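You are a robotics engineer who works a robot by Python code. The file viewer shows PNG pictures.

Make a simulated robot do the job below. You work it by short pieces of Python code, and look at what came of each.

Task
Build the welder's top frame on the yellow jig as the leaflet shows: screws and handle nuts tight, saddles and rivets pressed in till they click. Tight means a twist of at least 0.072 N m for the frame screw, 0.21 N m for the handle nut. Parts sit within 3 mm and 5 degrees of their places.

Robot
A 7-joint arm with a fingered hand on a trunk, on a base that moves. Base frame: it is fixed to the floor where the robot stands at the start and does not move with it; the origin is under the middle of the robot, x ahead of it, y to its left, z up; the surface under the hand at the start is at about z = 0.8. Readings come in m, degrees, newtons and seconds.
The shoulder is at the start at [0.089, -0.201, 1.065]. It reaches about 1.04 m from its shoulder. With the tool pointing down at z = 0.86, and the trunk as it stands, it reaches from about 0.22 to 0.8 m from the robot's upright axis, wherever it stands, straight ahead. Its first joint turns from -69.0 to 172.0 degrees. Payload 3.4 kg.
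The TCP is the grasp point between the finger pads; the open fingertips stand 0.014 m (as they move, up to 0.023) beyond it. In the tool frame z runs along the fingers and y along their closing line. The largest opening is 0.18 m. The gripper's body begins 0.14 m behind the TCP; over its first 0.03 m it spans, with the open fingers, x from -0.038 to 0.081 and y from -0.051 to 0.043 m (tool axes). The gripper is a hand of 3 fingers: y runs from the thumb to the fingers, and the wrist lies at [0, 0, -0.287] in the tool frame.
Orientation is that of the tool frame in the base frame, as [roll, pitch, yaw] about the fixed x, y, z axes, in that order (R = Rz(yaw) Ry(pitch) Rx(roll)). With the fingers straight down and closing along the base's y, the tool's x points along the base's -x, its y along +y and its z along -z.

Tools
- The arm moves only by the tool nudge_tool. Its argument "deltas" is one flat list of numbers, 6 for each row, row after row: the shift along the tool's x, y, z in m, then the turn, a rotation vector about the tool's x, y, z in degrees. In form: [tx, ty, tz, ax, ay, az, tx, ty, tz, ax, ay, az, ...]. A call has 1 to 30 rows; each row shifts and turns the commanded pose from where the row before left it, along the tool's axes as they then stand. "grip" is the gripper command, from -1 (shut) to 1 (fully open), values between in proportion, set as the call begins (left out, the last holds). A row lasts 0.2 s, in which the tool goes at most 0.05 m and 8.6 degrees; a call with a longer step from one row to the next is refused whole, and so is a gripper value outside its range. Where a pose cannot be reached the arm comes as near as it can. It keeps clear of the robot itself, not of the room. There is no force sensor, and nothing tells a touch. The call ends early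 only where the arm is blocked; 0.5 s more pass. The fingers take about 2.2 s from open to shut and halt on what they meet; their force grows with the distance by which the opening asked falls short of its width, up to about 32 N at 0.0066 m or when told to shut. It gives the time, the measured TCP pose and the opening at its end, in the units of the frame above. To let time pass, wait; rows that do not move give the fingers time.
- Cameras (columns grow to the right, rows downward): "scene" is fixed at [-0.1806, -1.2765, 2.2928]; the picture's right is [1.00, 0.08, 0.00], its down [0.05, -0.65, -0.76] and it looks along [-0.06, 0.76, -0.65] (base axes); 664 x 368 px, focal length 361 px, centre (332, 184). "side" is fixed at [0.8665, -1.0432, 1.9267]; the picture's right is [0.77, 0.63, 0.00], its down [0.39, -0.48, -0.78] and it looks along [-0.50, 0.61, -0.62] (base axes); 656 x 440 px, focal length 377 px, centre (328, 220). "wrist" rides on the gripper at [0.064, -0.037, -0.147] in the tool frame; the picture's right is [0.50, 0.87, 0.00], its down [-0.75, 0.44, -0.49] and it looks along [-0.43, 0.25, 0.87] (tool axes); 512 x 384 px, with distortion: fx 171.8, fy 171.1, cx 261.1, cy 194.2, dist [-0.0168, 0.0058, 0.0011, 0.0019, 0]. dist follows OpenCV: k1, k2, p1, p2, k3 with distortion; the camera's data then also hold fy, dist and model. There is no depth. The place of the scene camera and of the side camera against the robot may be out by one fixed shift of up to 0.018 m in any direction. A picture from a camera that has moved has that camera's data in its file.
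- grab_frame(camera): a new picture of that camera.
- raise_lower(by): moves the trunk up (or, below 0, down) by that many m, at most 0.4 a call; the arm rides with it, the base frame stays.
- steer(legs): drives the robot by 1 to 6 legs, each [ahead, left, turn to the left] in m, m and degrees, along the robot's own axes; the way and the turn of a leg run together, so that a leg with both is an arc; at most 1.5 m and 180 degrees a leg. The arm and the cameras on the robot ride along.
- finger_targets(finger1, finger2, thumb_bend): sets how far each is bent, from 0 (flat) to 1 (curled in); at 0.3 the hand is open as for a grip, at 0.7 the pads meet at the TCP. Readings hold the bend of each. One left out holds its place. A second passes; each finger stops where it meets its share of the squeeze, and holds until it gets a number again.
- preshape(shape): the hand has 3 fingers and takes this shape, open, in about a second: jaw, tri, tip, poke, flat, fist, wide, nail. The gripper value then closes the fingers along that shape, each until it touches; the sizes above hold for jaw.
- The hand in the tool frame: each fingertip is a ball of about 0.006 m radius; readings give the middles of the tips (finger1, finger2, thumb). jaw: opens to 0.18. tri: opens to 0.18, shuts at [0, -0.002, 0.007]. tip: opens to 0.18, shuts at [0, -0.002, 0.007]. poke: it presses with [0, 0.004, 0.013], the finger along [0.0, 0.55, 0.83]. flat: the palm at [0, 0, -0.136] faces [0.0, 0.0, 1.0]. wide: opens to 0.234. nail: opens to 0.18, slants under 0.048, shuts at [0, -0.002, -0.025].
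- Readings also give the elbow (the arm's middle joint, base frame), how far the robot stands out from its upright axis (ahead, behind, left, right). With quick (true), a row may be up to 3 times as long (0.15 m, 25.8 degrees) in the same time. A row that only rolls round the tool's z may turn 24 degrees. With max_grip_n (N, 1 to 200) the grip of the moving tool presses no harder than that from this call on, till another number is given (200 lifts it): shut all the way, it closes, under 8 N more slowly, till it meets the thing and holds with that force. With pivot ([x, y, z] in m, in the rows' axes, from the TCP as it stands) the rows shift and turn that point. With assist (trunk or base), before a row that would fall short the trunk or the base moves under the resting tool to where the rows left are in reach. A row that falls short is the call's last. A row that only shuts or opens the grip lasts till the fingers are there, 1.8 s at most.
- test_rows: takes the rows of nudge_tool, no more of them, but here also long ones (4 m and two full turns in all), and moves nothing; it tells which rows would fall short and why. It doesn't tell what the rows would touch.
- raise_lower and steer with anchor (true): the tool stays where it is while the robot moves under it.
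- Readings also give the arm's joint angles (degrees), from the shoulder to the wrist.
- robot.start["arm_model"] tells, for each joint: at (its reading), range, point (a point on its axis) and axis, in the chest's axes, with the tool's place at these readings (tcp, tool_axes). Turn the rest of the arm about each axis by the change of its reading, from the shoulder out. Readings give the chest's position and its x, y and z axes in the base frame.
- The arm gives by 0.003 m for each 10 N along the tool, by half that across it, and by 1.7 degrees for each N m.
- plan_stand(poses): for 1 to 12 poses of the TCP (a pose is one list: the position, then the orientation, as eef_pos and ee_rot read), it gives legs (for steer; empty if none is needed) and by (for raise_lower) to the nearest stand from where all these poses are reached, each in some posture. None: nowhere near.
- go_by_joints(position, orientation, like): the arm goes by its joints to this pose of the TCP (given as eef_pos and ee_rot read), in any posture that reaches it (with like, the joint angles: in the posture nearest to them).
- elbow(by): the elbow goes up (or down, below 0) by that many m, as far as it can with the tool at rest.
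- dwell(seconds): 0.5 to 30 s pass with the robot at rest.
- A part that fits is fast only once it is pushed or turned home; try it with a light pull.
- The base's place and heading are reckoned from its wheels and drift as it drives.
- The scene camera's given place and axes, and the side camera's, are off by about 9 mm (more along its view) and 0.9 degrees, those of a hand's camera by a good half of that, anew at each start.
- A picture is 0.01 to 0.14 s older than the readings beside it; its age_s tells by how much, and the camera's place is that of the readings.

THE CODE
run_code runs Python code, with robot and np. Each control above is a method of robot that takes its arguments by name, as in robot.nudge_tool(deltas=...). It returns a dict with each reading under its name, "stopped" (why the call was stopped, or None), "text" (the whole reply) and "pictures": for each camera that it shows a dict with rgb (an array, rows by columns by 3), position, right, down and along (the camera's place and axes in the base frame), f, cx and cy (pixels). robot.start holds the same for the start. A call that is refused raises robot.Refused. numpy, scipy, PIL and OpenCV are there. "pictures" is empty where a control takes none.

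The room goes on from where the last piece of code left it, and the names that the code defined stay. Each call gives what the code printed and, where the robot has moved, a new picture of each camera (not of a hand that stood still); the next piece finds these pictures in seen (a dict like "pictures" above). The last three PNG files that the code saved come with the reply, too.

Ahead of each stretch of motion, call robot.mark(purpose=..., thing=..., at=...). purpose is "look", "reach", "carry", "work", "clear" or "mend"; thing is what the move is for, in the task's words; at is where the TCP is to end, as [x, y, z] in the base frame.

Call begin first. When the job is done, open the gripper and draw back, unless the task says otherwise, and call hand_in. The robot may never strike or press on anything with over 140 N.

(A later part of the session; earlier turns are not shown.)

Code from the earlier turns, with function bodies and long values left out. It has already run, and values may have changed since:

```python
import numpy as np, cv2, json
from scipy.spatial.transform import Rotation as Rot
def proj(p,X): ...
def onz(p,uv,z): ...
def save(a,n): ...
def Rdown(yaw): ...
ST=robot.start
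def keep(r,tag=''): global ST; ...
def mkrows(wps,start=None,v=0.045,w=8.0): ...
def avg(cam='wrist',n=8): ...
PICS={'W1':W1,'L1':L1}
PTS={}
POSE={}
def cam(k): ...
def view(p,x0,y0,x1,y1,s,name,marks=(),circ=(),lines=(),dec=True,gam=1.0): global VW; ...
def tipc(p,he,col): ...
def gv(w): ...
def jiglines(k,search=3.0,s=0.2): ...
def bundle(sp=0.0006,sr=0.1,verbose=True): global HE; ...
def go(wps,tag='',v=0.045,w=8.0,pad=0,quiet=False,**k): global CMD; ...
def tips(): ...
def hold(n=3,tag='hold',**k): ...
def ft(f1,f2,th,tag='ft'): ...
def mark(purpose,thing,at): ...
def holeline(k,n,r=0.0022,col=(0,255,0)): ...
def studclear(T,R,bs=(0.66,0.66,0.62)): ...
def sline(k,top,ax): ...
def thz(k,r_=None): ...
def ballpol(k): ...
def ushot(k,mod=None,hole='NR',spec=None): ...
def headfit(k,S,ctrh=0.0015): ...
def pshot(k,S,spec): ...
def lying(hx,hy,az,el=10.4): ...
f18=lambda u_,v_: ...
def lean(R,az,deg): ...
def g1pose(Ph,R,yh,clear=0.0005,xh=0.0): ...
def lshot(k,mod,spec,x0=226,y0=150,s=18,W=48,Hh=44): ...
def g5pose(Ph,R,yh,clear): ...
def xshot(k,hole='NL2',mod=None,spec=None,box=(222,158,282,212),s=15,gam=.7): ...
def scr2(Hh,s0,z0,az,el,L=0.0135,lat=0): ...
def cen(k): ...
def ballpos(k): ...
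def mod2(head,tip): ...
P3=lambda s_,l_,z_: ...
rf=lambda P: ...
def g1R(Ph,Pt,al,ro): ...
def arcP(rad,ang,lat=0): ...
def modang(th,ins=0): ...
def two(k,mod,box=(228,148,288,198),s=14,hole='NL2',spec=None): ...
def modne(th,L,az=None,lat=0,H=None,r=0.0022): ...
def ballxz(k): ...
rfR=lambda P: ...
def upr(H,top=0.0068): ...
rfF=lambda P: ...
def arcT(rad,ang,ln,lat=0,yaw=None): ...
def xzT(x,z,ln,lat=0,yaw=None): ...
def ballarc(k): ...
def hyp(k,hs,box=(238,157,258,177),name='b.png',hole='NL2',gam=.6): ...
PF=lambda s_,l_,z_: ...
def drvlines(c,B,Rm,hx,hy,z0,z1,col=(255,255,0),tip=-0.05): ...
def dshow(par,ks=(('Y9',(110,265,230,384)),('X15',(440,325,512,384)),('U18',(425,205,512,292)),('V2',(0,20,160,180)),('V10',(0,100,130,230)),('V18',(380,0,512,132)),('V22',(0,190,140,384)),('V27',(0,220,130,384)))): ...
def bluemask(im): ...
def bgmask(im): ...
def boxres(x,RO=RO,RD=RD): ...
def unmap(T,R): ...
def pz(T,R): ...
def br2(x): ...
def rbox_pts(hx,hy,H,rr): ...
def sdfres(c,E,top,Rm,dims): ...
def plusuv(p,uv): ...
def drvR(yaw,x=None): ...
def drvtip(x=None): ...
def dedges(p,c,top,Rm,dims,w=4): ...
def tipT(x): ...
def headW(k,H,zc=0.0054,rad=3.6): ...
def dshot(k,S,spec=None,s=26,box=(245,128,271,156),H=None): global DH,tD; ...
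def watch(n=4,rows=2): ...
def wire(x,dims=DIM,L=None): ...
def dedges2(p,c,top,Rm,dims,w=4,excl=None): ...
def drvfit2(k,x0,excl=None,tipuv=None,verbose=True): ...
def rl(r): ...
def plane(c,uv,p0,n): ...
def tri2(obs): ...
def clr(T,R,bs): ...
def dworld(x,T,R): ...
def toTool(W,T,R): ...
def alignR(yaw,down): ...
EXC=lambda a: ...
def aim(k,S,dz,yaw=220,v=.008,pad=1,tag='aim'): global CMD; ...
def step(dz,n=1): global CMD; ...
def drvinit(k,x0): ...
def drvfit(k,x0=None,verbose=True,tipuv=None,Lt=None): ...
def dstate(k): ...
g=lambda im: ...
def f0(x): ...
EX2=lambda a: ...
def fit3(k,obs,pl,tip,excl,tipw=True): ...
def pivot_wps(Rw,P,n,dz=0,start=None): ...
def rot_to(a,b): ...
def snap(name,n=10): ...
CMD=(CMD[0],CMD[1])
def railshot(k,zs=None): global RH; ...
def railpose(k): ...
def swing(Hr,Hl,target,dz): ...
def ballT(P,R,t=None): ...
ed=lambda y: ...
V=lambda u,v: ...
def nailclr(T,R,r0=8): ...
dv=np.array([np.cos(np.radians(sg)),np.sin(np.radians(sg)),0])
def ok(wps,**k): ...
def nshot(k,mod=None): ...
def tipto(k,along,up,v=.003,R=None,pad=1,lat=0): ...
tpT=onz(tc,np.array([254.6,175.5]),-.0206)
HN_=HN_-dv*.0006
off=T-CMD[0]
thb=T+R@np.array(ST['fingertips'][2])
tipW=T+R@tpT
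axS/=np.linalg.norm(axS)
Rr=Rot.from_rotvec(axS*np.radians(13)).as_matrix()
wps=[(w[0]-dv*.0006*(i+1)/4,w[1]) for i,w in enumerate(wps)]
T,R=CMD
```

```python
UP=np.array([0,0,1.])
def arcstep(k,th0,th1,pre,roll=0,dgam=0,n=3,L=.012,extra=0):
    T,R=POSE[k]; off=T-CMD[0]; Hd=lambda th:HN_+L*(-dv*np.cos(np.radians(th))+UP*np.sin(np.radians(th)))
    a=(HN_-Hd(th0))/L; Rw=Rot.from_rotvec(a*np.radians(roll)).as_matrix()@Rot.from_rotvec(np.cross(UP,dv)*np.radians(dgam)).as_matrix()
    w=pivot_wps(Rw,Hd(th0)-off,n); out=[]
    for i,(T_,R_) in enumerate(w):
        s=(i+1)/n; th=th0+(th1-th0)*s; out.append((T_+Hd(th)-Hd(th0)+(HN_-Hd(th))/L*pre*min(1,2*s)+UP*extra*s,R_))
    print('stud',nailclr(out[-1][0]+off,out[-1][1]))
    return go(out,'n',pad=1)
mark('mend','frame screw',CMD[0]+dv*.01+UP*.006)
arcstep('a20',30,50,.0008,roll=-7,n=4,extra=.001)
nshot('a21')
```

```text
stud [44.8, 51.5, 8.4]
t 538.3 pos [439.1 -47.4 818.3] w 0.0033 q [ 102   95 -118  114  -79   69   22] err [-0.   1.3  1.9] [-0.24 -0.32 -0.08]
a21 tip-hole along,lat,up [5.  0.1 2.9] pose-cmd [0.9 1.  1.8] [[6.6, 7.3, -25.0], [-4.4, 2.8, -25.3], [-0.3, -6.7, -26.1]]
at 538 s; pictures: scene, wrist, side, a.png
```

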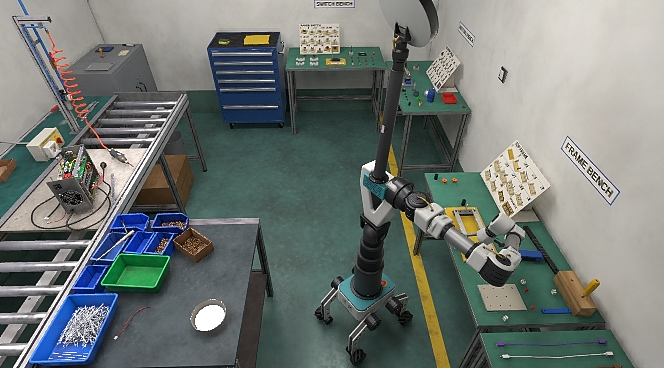

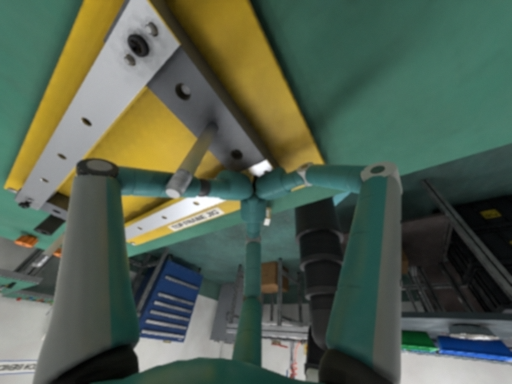

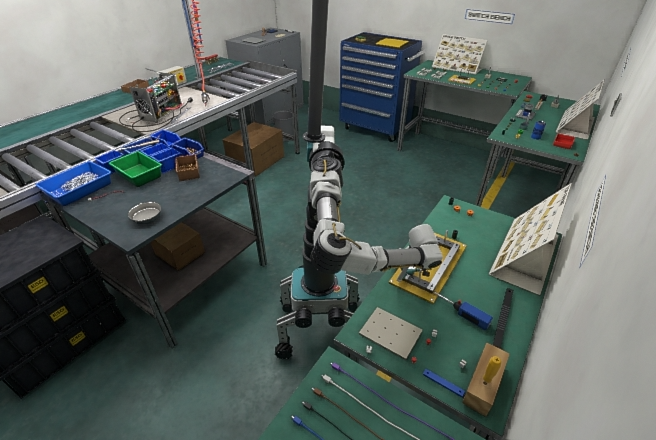

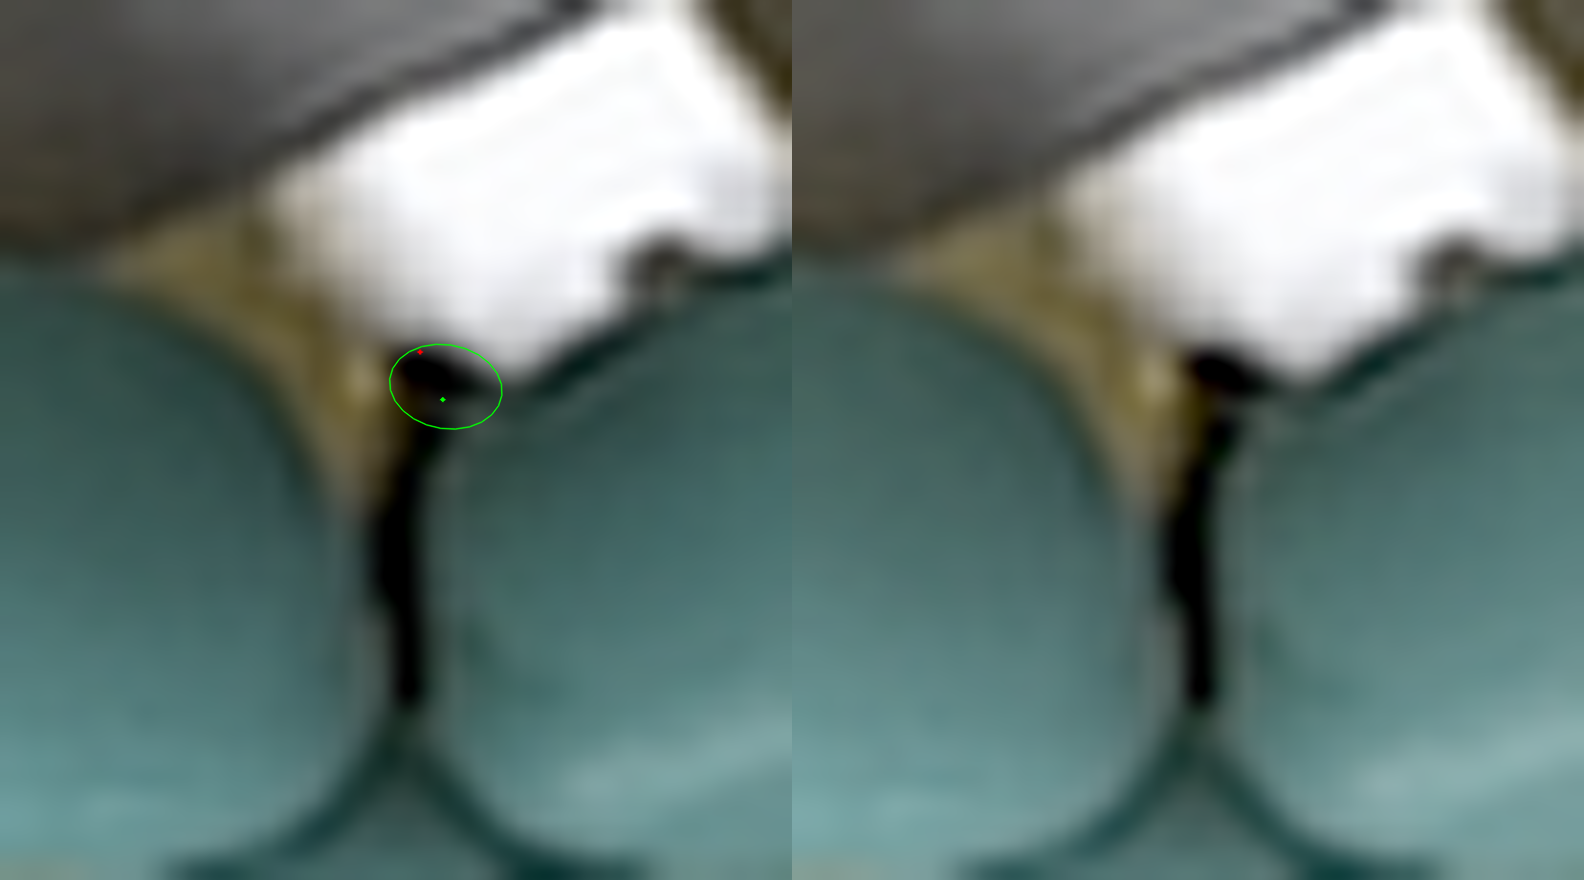

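```python
hc=np.array([.0030,-.0003,-.0226]); LV=np.cross(UP,dv)
def hpos(k):
    T,R=POSE[k]; d=T+R@hc-HN_; return np.array([d@dv,d@LV,d[2]])
print([np.round(hpos(k)*1e3,1) for k in ('a17','a20','a21')])
def headstep(k,dal,dup,dlat=0,roll=0,dgam=0,n=3):
    T,R=POSE[k]; off=T-CMD[0]; H0=T+R@hc; a=(HN_-H0)/np.linalg.norm(HN_-H0)
    Rw=Rot.from_rotvec(dv*np.radians(roll)).as_matrix()@Rot.from_rotvec(LV*np.radians(dgam)).as_matrix()
    w=pivot_wps(Rw,H0-off,n); out=[(T_+(dv*dal+UP*dup+LV*dlat)*(i+1)/n,R_) for i,(T_,R_) in enumerate(w)]
    print('stud',nailclr(out[-1][0]+off,out[-1][1]),'hand tilt',np.round(np.degrees(-out[-1][1][:,2]@np.c_[dv,LV]),1))
    return go(out,'n',pad=1)
headstep('a21',.0036,.0012,roll=-4,dgam=-3,n=4)
nshot('a22'); print(np.round(hpos('a22')*1e3,1))
```

```text
[array([-9.3,  1.3,  7.4]), array([-8.6,  1. ,  6.6]), array([-5.4,  1.5,  8.5])]
stud [41.5, 48.0, 8.6] hand tilt [15.2 -2. ]
t 539.5 pos [442.7 -49.9 818.8] w 0.0025 q [ 103   92 -116  114  -82   73   27] err [-0.1  2.   1.8] [-0.13 -0.14 -0.25]
a22 tip-hole along,lat,up [ 7.3 -0.4  4.9] pose-cmd [-0.6  1.5  2.1] [[7.0, 6.2, -25.1], [-4.9, 2.8, -25.8], [-0.4, -6.6, -26.2]]
[-3.3  1.3 10. ]
at 540 s; pictures: scene, wrist, side, a.png
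```

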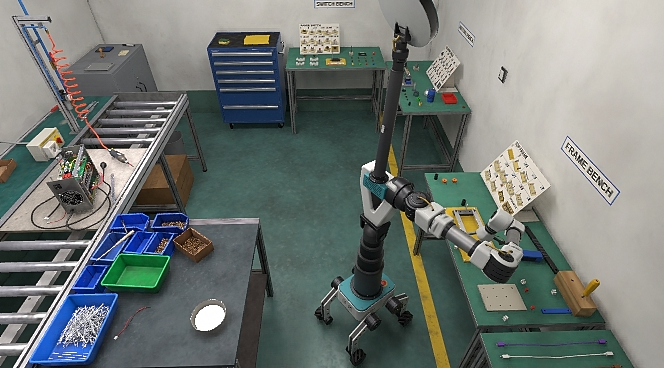

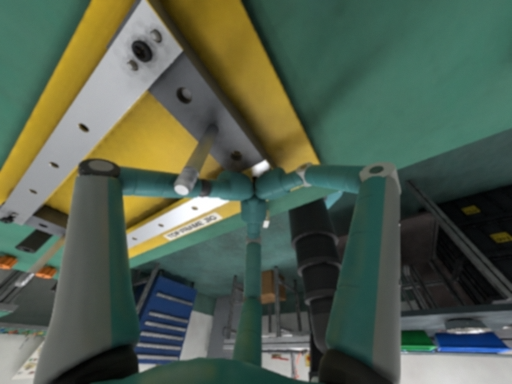

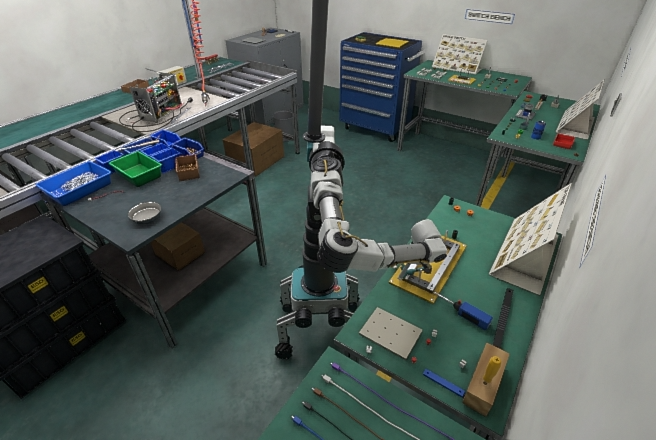

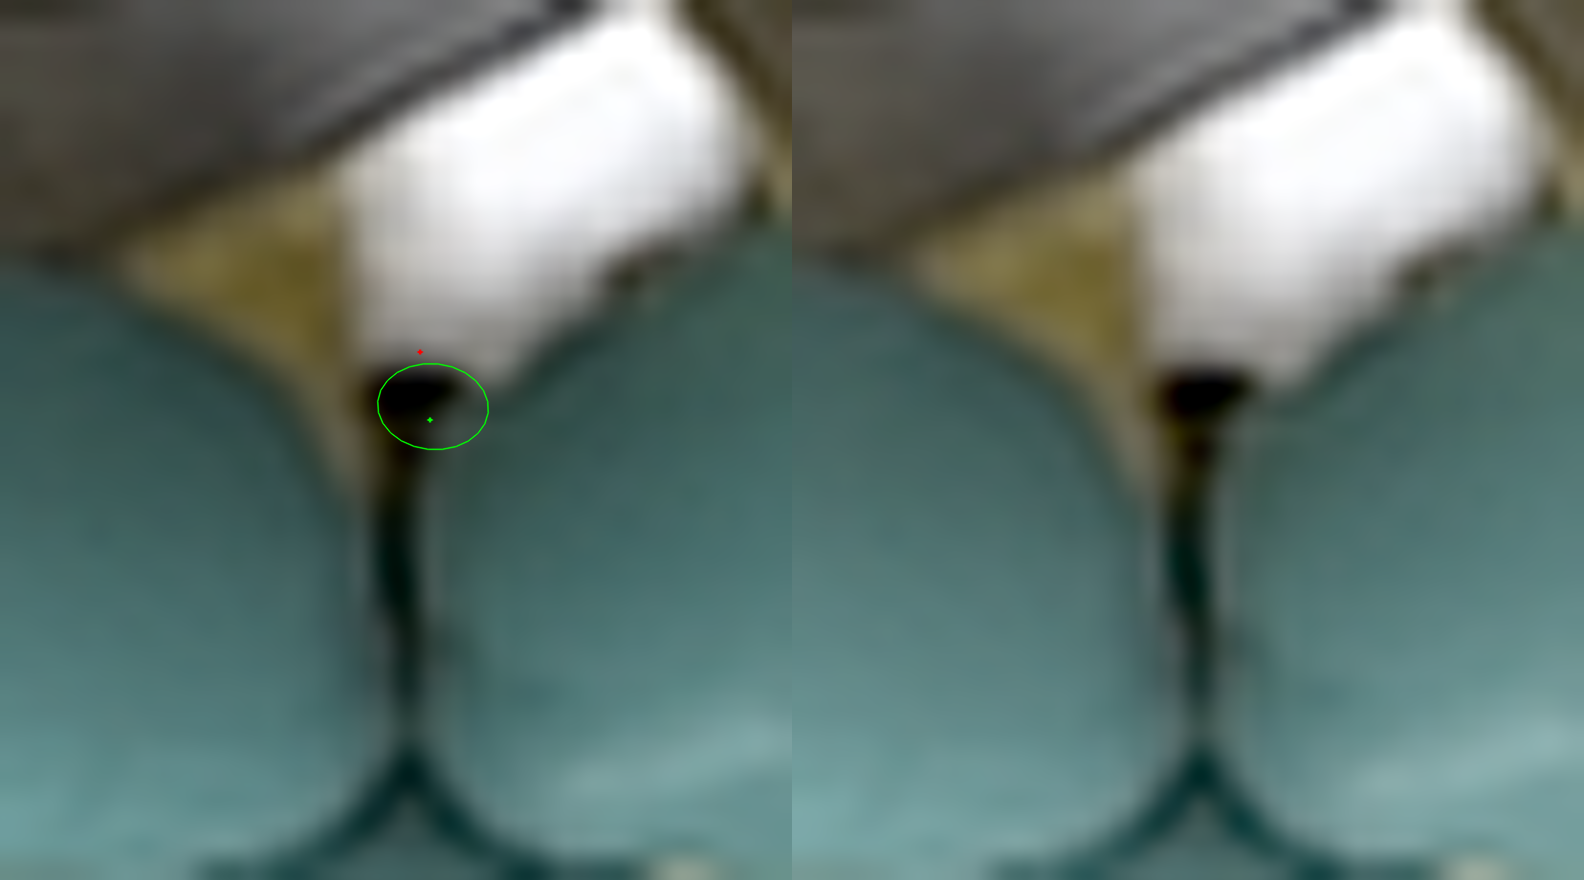

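```python
headstep('a22',.0040,-.0008,dlat=-.0008,roll=-1,dgam=-5,n=4)
nshot('a23'); print(np.round(hpos('a23')*1e3,1))
sd=avg('side',48); save(np.hstack([view(sd,398,262,426,290,28,None,dec=False),view(sd,398,262,426,290,28,None)]),'b.png')
```

```text
stud [40.3, 46.6, 8.4] hand tilt [10.4 -1. ]
t 540.7 pos [444.9 -52.9 819. ] w 0.0016 q [ 103   91 -115  117  -87   74   32] err [-2.8  2.5  3.4] [-0.19 -0.16 -0.18]
a23 tip-hole along,lat,up [10.1 -1.1  6.9] pose-cmd [-2.   2.4  3.9] [[4.8, 3.6, -26.3], [-6.0, 4.2, -24.0], [0.4, -5.0, -26.1]]
[-0.9  0.7 11. ]
at 541 s; pictures: scene, wrist, side, a.png, b.png
```

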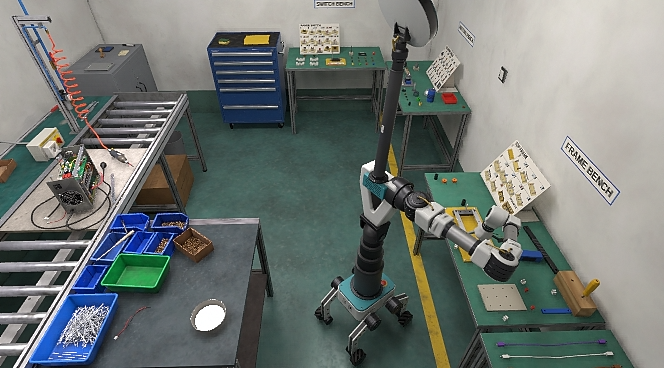

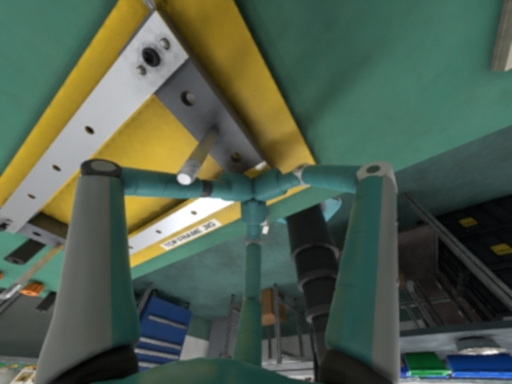

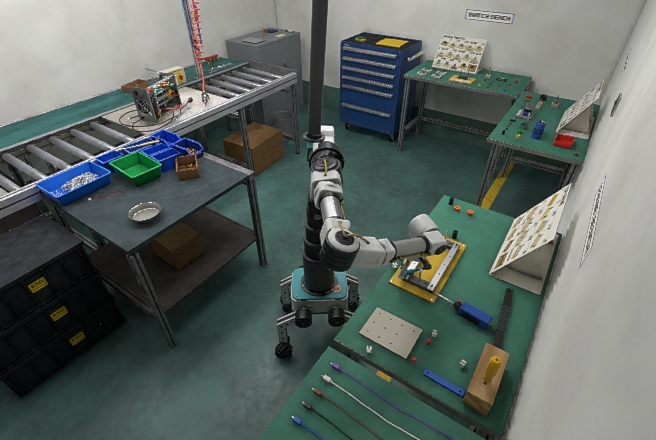

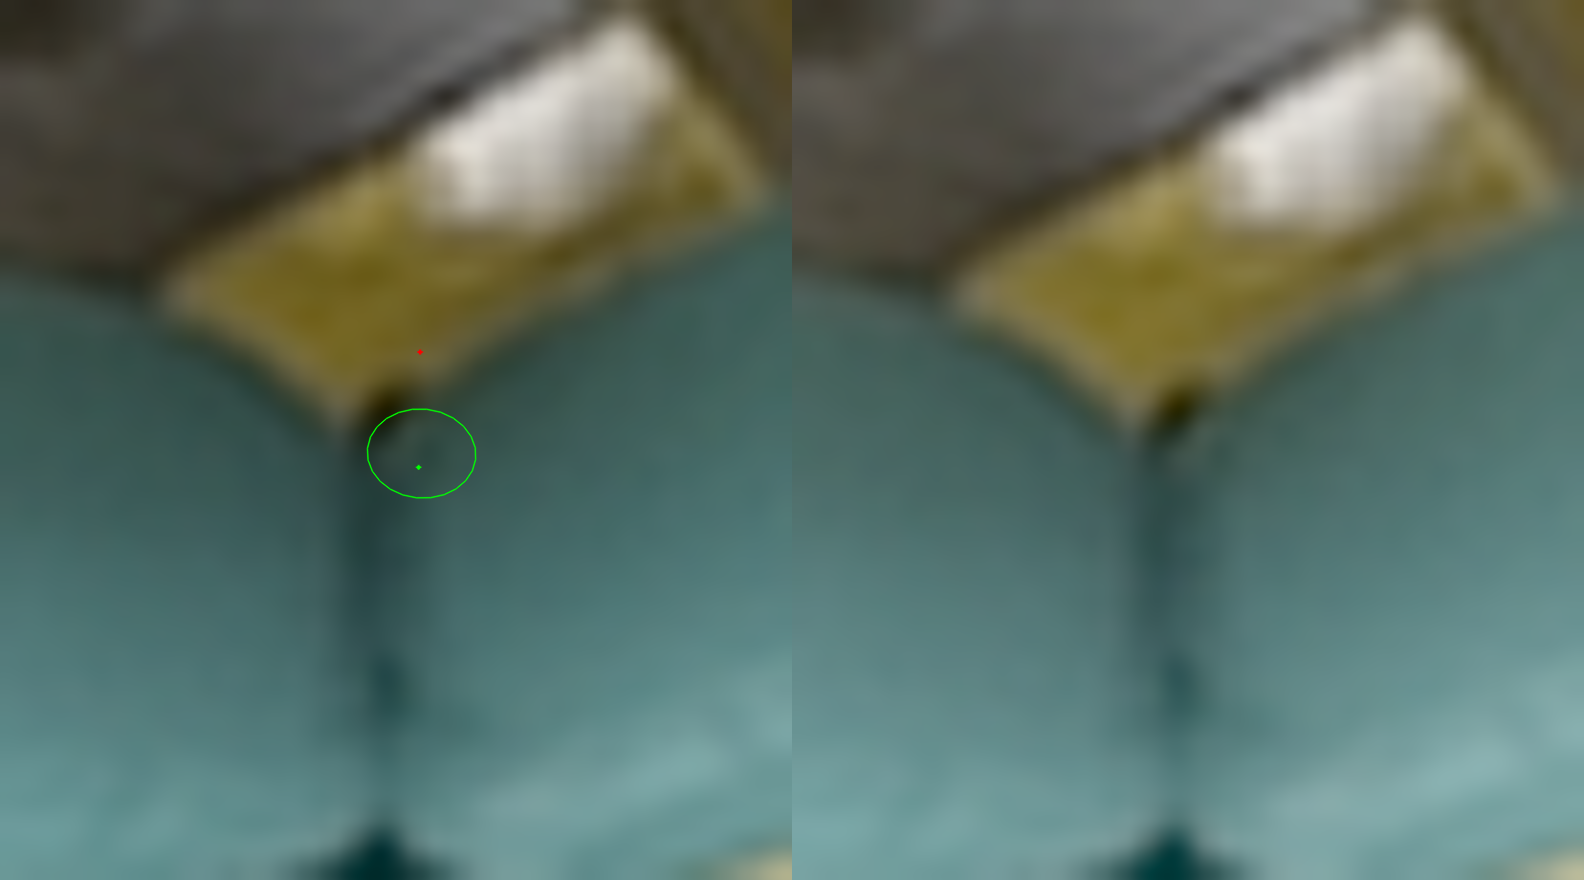

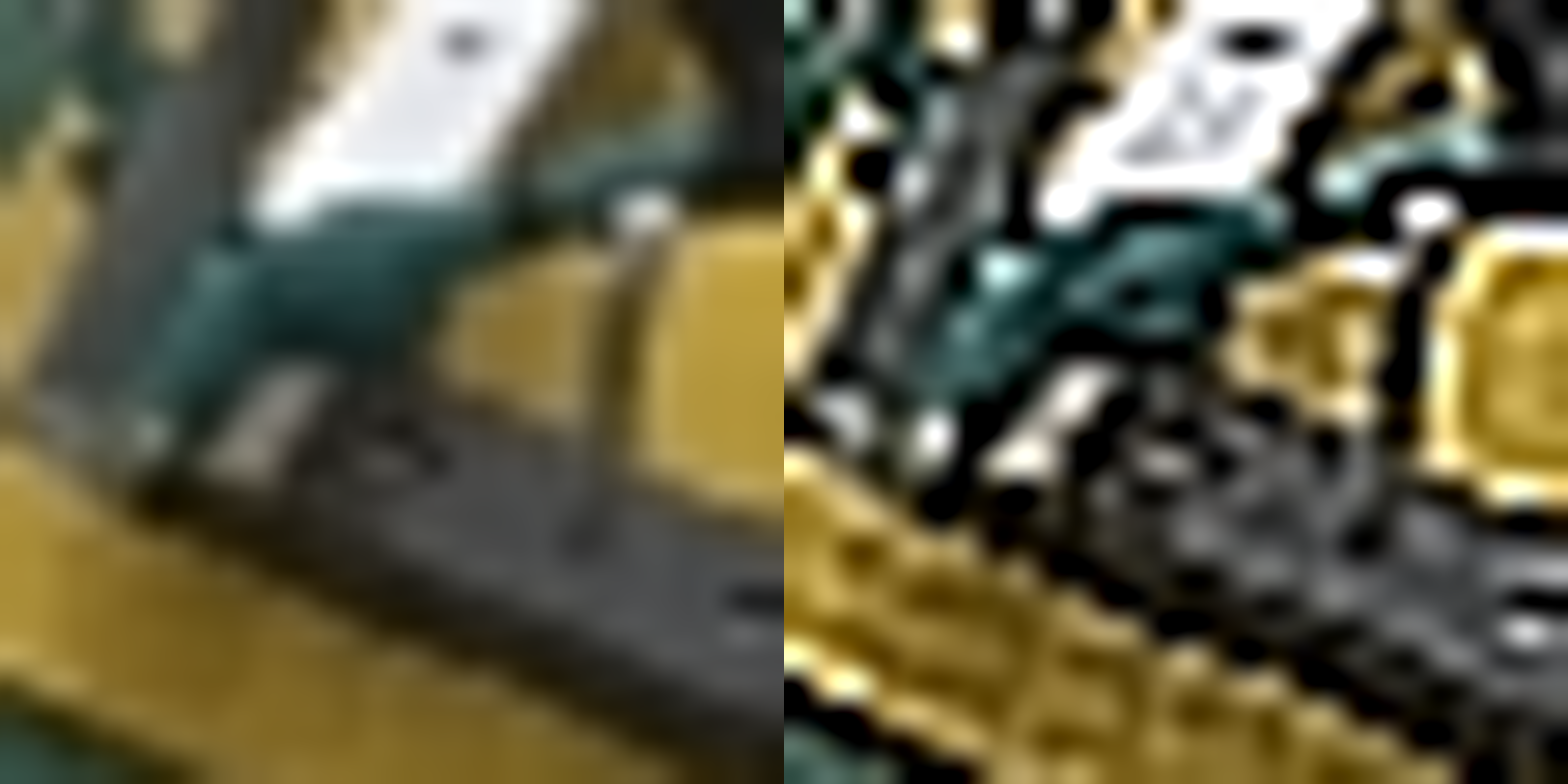

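```python
T,R=CMD
go([(T+[-.0018,.0012,.0008],R)],'n')
hold(2,grip=gv(.014))
nshot('a24'); print(np.round(hpos('a24')*1e3,1))
```

```text
t 541.2 pos [444.9 -52.9 819.2] w 0.002 q [ 103   91 -115  117  -87   75   32] err [-1.   1.3  2.8] [-0.28 -0.21 -0.18]
t 542.1 w 0.0146 tips [[12.0, 7.0, -25.1], [-11.3, 6.7, -23.7], [0.4, -14.8, -24.9]] err [0.2 1.2 0.8]
a24 tip-hole along,lat,up [11.6 -0.5  5.4] pose-cmd [1.3 1.1 1.6] [[12.0, 7.0, -25.1], [-11.3, 6.7, -23.7], [0.4, -14.8, -24.9]]
[0.6 1.3 9.4]
at 542 s; pictures: scene, wrist, side, a.png
```

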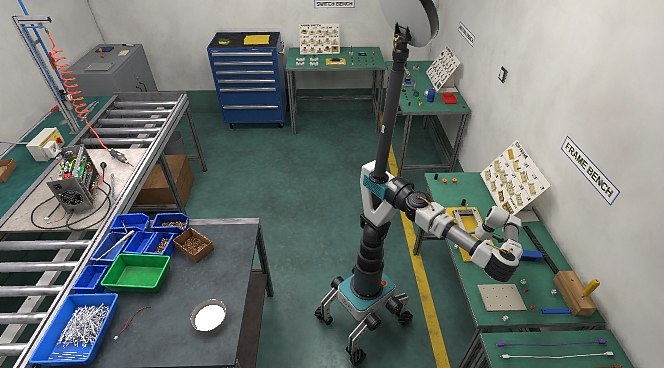

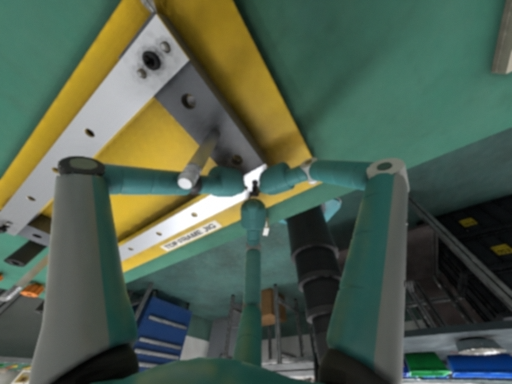

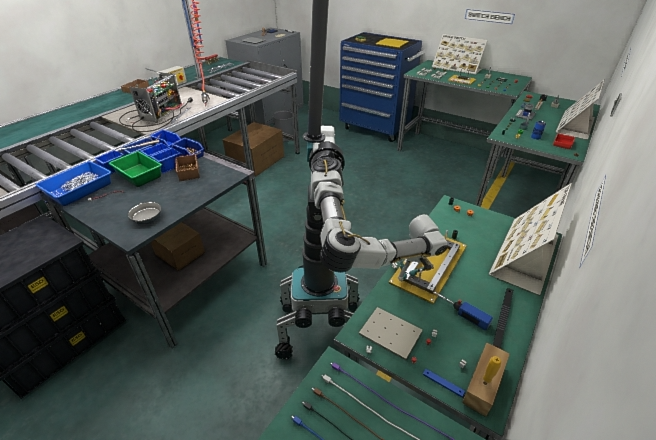

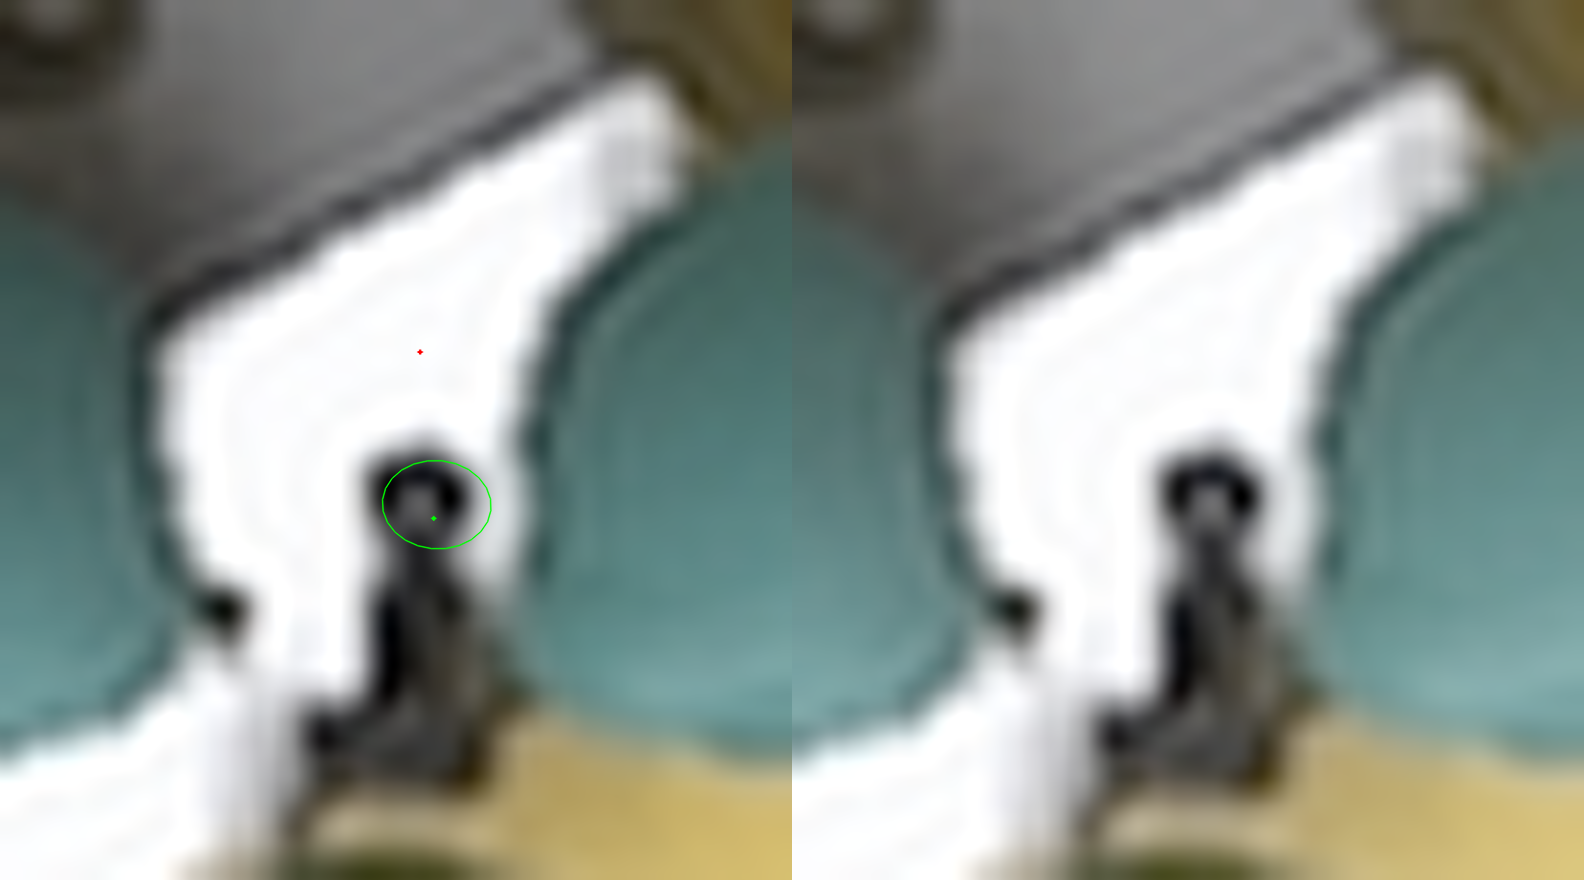

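```python
k='a24'; c=cam(k); V=lambda u,v:np.array([236+(u+.5)/22-.5,160+(v+.5)/22-.5])
Hs=onz(c,V(420,498),.8302); print(np.round(Hs*1e3,1),np.round(HN_*1e3,1)); PTS['NR3']=Hs.copy()
hyp(k,[(17,2.6,336,0,Hs),(30,3.0,336,0,Hs),(45,3.3,336,0,Hs),(60,3.3,336,0,Hs),(17,3.2,333,0,Hs),(55,2.5,333,0,Hs),(70,3.3,333,0,Hs)],box=(244,177,264,199),hole='NR3',gam=.8)
sd=avg('side',48); save(np.hstack([view(sd,398,262,426,290,28,None,dec=False),view(sd,398,262,426,290,28,None)]),'c.png')
```

```text
[452.7 -58.3 830.2] [451.6 -58.4 830.2]
at 542 s; pictures: b.png, c.png
```

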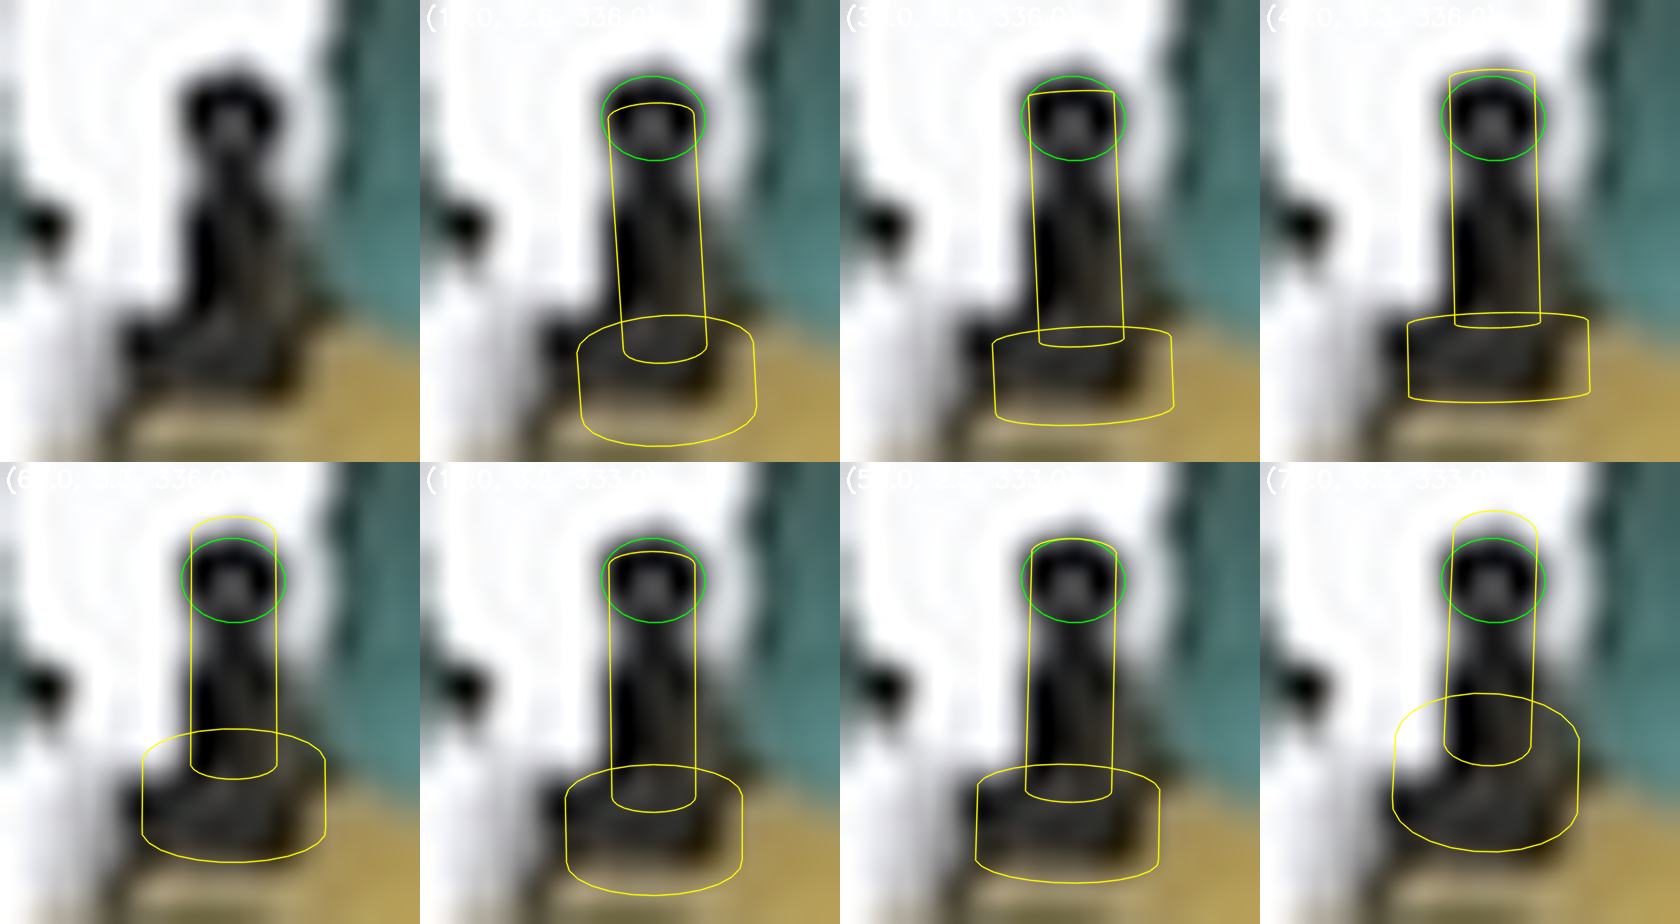

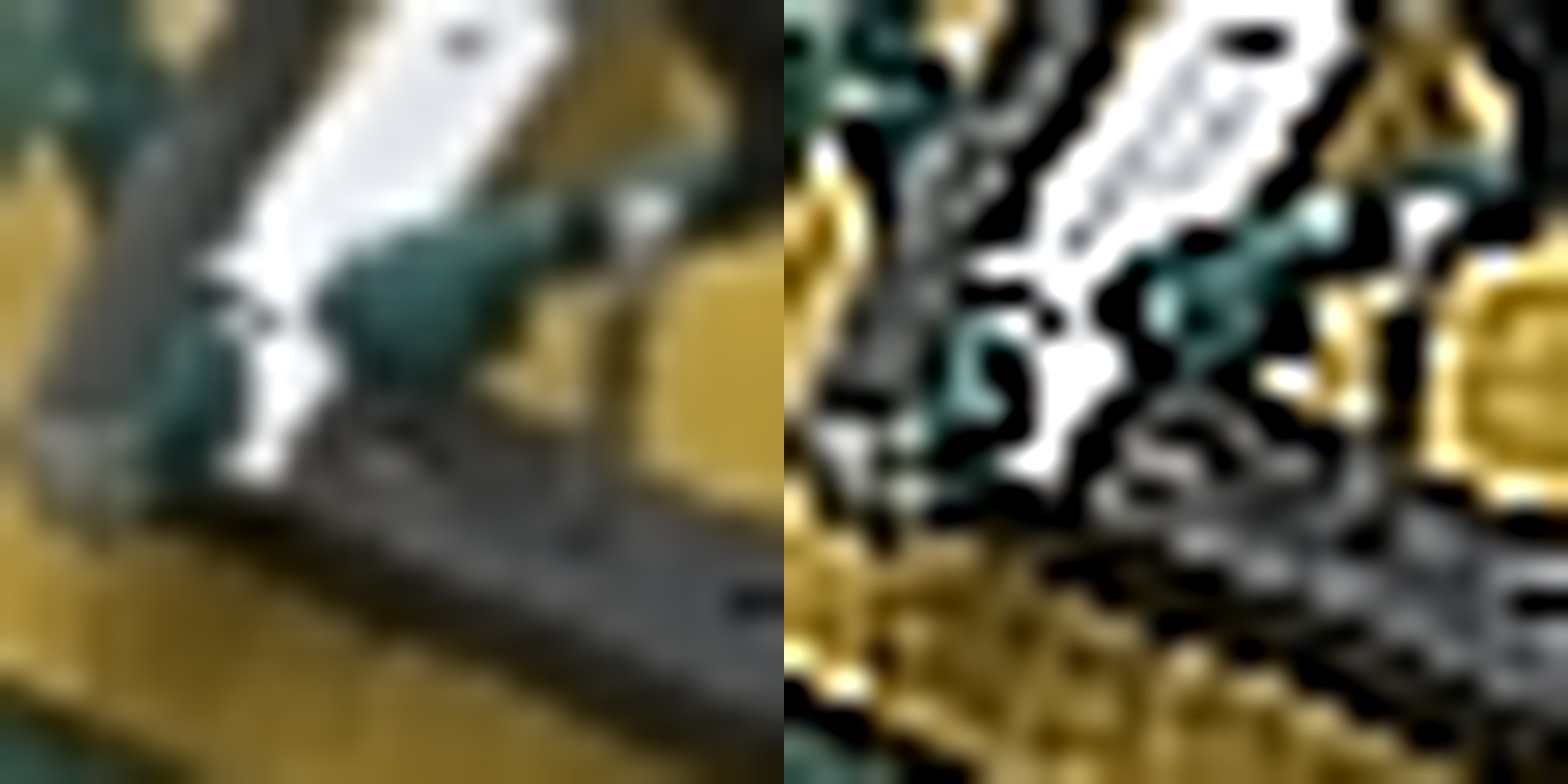

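```python
T,R=CMD; sg=331; dv=np.array([np.cos(np.radians(sg)),np.sin(np.radians(sg)),0]); LV=np.cross(UP,dv)
Ta=np.r_[(Hs-dv*.016)[:2],.868]
wps=[(T+[0,0,.008],R,.004),(T+[-.004,.003,.03],lean(Rdown(306),336,5),.012),(Ta,Rdown(296),.012)]
rows,_=mkrows(wps); Tt,Rt=CMD; mn=[]
for r_ in rows:
    Tt=Tt+Rt@r_[:3]; Rt=Rt@Rot.from_rotvec(r_[3:],degrees=True).as_matrix(); mn.append(min(nailclr(Tt,Rt,14)))
print(mn); assert min(mn)>4
mark('mend','frame screw',Ta)
go(wps,'n')
ft(0.68,0.68,0.64)
k='a25'; snap(k,32); jiglines(k); bundle(verbose=False); T,R=POSE[k]; print(studclear(T,R,(.68,.68,.64)))
uv=proj(cam(k),Hs).astype(int)
hyp(k,[(17,3.2,331,0,Hs),(35,3.2,331,0,Hs),(55,2.5,331,0,Hs)],box=(uv[0]-10,uv[1]-5,uv[0]+10,uv[1]+17),hole='NR3',gam=.8)
```

```text
[9.3, 9.3, 14.7, 21.1, 24.6, 30.8]
t 543.9 pos [439.5 -48.8 868.4] w 0.0146 q [ 106   90 -108  126  -94   85   53] err [0.8 1.8 0.4] [-0.02 -0.2  -0.18]
t 545.2 None w 0.0001 bend [0.74, 0.73, 0.51] tips [[6.2, 2.5, -20.5], [-6.0, 3.1, -19.9], [-0.3, -6.3, -20.3]] err [0.7 1.7 0.3]
[[np.float64(65.5), np.float64(73.5), np.float64(35.1)], [np.float64(282.6), np.float64(256.8), np.float64(249.8)]]
at 545 s; pictures: scene, wrist, side, b.png
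```

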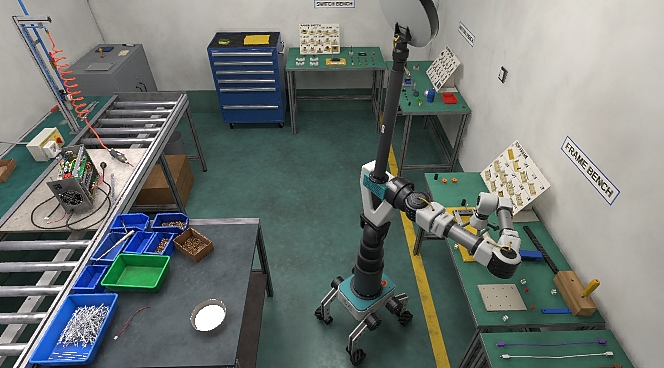

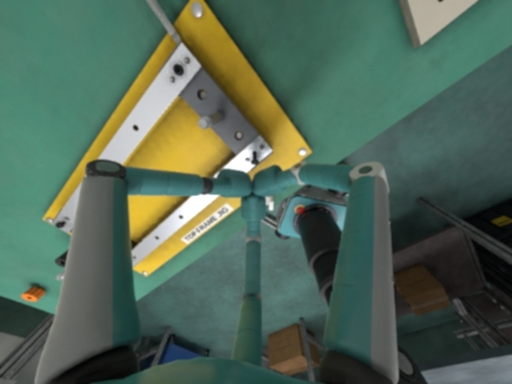

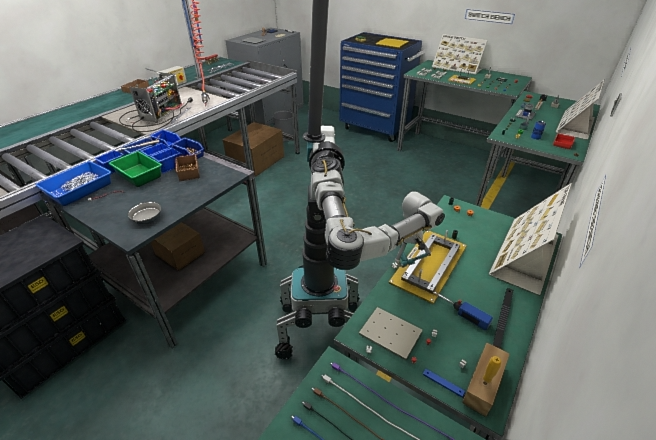

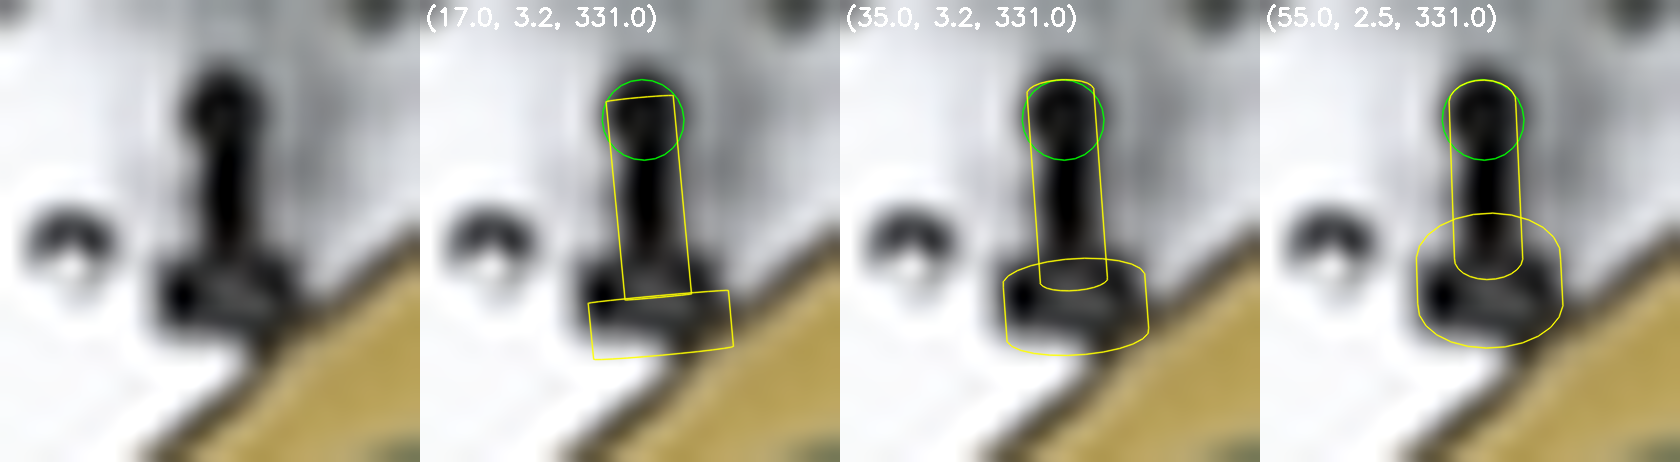

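```python
h24=np.array([244+215.5/21-.5,177+355.5/21-.5]); h25=np.array([uv[0]-10+228.5/21-.5,uv[1]-5+297.5/21-.5])
o24=np.array([244+232.5/21-.5,177+118.5/21-.5]); o25=np.array([uv[0]-10+222.5/21-.5,uv[1]-5+112.5/21-.5])
for z in (3.8,5,6.5,8):
    d=[onz(cam(k_),h,.8302+z*1e-3)-onz(cam(k_),o,.8302) for k_,h,o in (('a24',h24,o24),('a25',h25,o25))]
    print(z,[np.round(np.array([q@dv,q@LV])*1e3,1).tolist() for q in d])
print(np.round(onz(cam('a25'),o25,.8302)*1e3,1))
```

```text
3.8 [[-9.9, 0.4], [-9.1, 0.5]]
5 [[-8.9, 0.4], [-8.7, 0.5]]
6.5 [[-7.7, 0.3], [-8.2, 0.3]]
8 [[-6.5, 0.3], [-7.7, 0.2]]
[453.  -58.6 830.2]
at 545 s; pictures: none, as the robot has not moved
```

```python
Hs=np.array([.4528,-.0585,.8302]); PTS['NR3']=Hs.copy(); HN_=Hs
Rk=lean(Rdown(sg-90),sg+180,10); nt=np.array([0,.0032,.007])
Tk=lambda al,up,R=None,lat=0:Hs+dv*al+UP*up+LV*lat-(Rk if R is None else R)@nt
wps=[(Tk(-.021,.075),Rk,.012,8.5)]
assert ok(wps+[(Tk(-.021,.007),Rk)]); print(studclear(Tk(-.021,.075),Rk,(.3,.3,.3))[0],studclear(Tk(-.019,.007),Rk,(.7,.7,.64))[0],studclear(Tk(0,.013,Rdown(sg-90)),Rdown(sg-90),(.7,.7,.64))[0])
go(wps,'n')
r=keep(robot.preshape(shape='jaw'),'jaw')
go([(Tk(-.021,.073),Rk,.0003),(Tk(-.021,.035),Rk,.01)],'n',grip=gv(.026),max_grip_n=12,pad=1)
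ft(0.70,0.70,0.64); hold(2)
def kshot(k,mod=None,box=(228,150,284,200),s=15):
    snap(k,32); jiglines(k); bundle(verbose=False); T,R=POSE[k]; f=np.array(ST['fingertips']); n_=T+R@f[:2].mean(0)-Hs; q=np.array([n_@dv,n_@LV,n_[2]])*1e3
    print(k,'notch',np.round(q,1),'rad %.1f el %.0f'%(np.hypot(q[0],q[2]),np.degrees(np.arctan2(q[2],-q[0]))),'pose-cmd',np.round(np.array([dv,LV,UP])@(T-CMD[0])*1e3,1),tips())
    save(np.hstack([view(PICS[k],*box,s,None,gam=.7,lines=holeline(k,'NR3')+(sline(k,*mod) if mod else []),circ=tipc(PICS[k],None,(255,0,255))),view(PICS[k],*box,s,None,gam=.7)]),'a.png')
kshot('a26',modne(25,4,331,0,Hs),box=(225,135,285,195),s=14)
```

```text
[np.float64(155.3), np.float64(119.1), np.float64(56.3)] [np.float64(69.7), np.float64(65.0), np.float64(35.7)] [np.float64(54.1), np.float64(48.0), np.float64(29.9)]
t 547.3 pos [436.7 -48.4 914.1] w 0.0001 q [ 107   84 -101  133  -97   96  119] err [0.6 0.8 1.5] [-0.13 -0.55 -0.08]
t 553.1 pos [435.4 -47.7 873.5] w 0.0273 q [ 102   84 -103  133 -102   91  120] err [-0.8  1.5  0.9] [-0.17 -0.42  0.02]
t 554.0 None w 0.0085 bend [0.7, 0.7, 0.64] tips [[5.5, 2.7, 7.8], [-6.1, 3.7, 6.7], [0.6, -18.9, 7.0]] err [-0.4  1.1  0.6]
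t 554.5 w 0.0085 tips [[5.1, 2.8, 7.1], [-6.1, 3.7, 6.7], [0.6, -18.9, 7.0]] err [-0.4  1.1  0.6]
a26 notch [-21.2   1.3  36.5] rad 42.2 el 60 pose-cmd [-0.2  0.8  1.4] [[5.1, 2.8, 7.1], [-6.1, 3.7, 6.7], [0.6, -18.9, 7.0]]
at 555 s; pictures: scene, wrist, side, a.png
```

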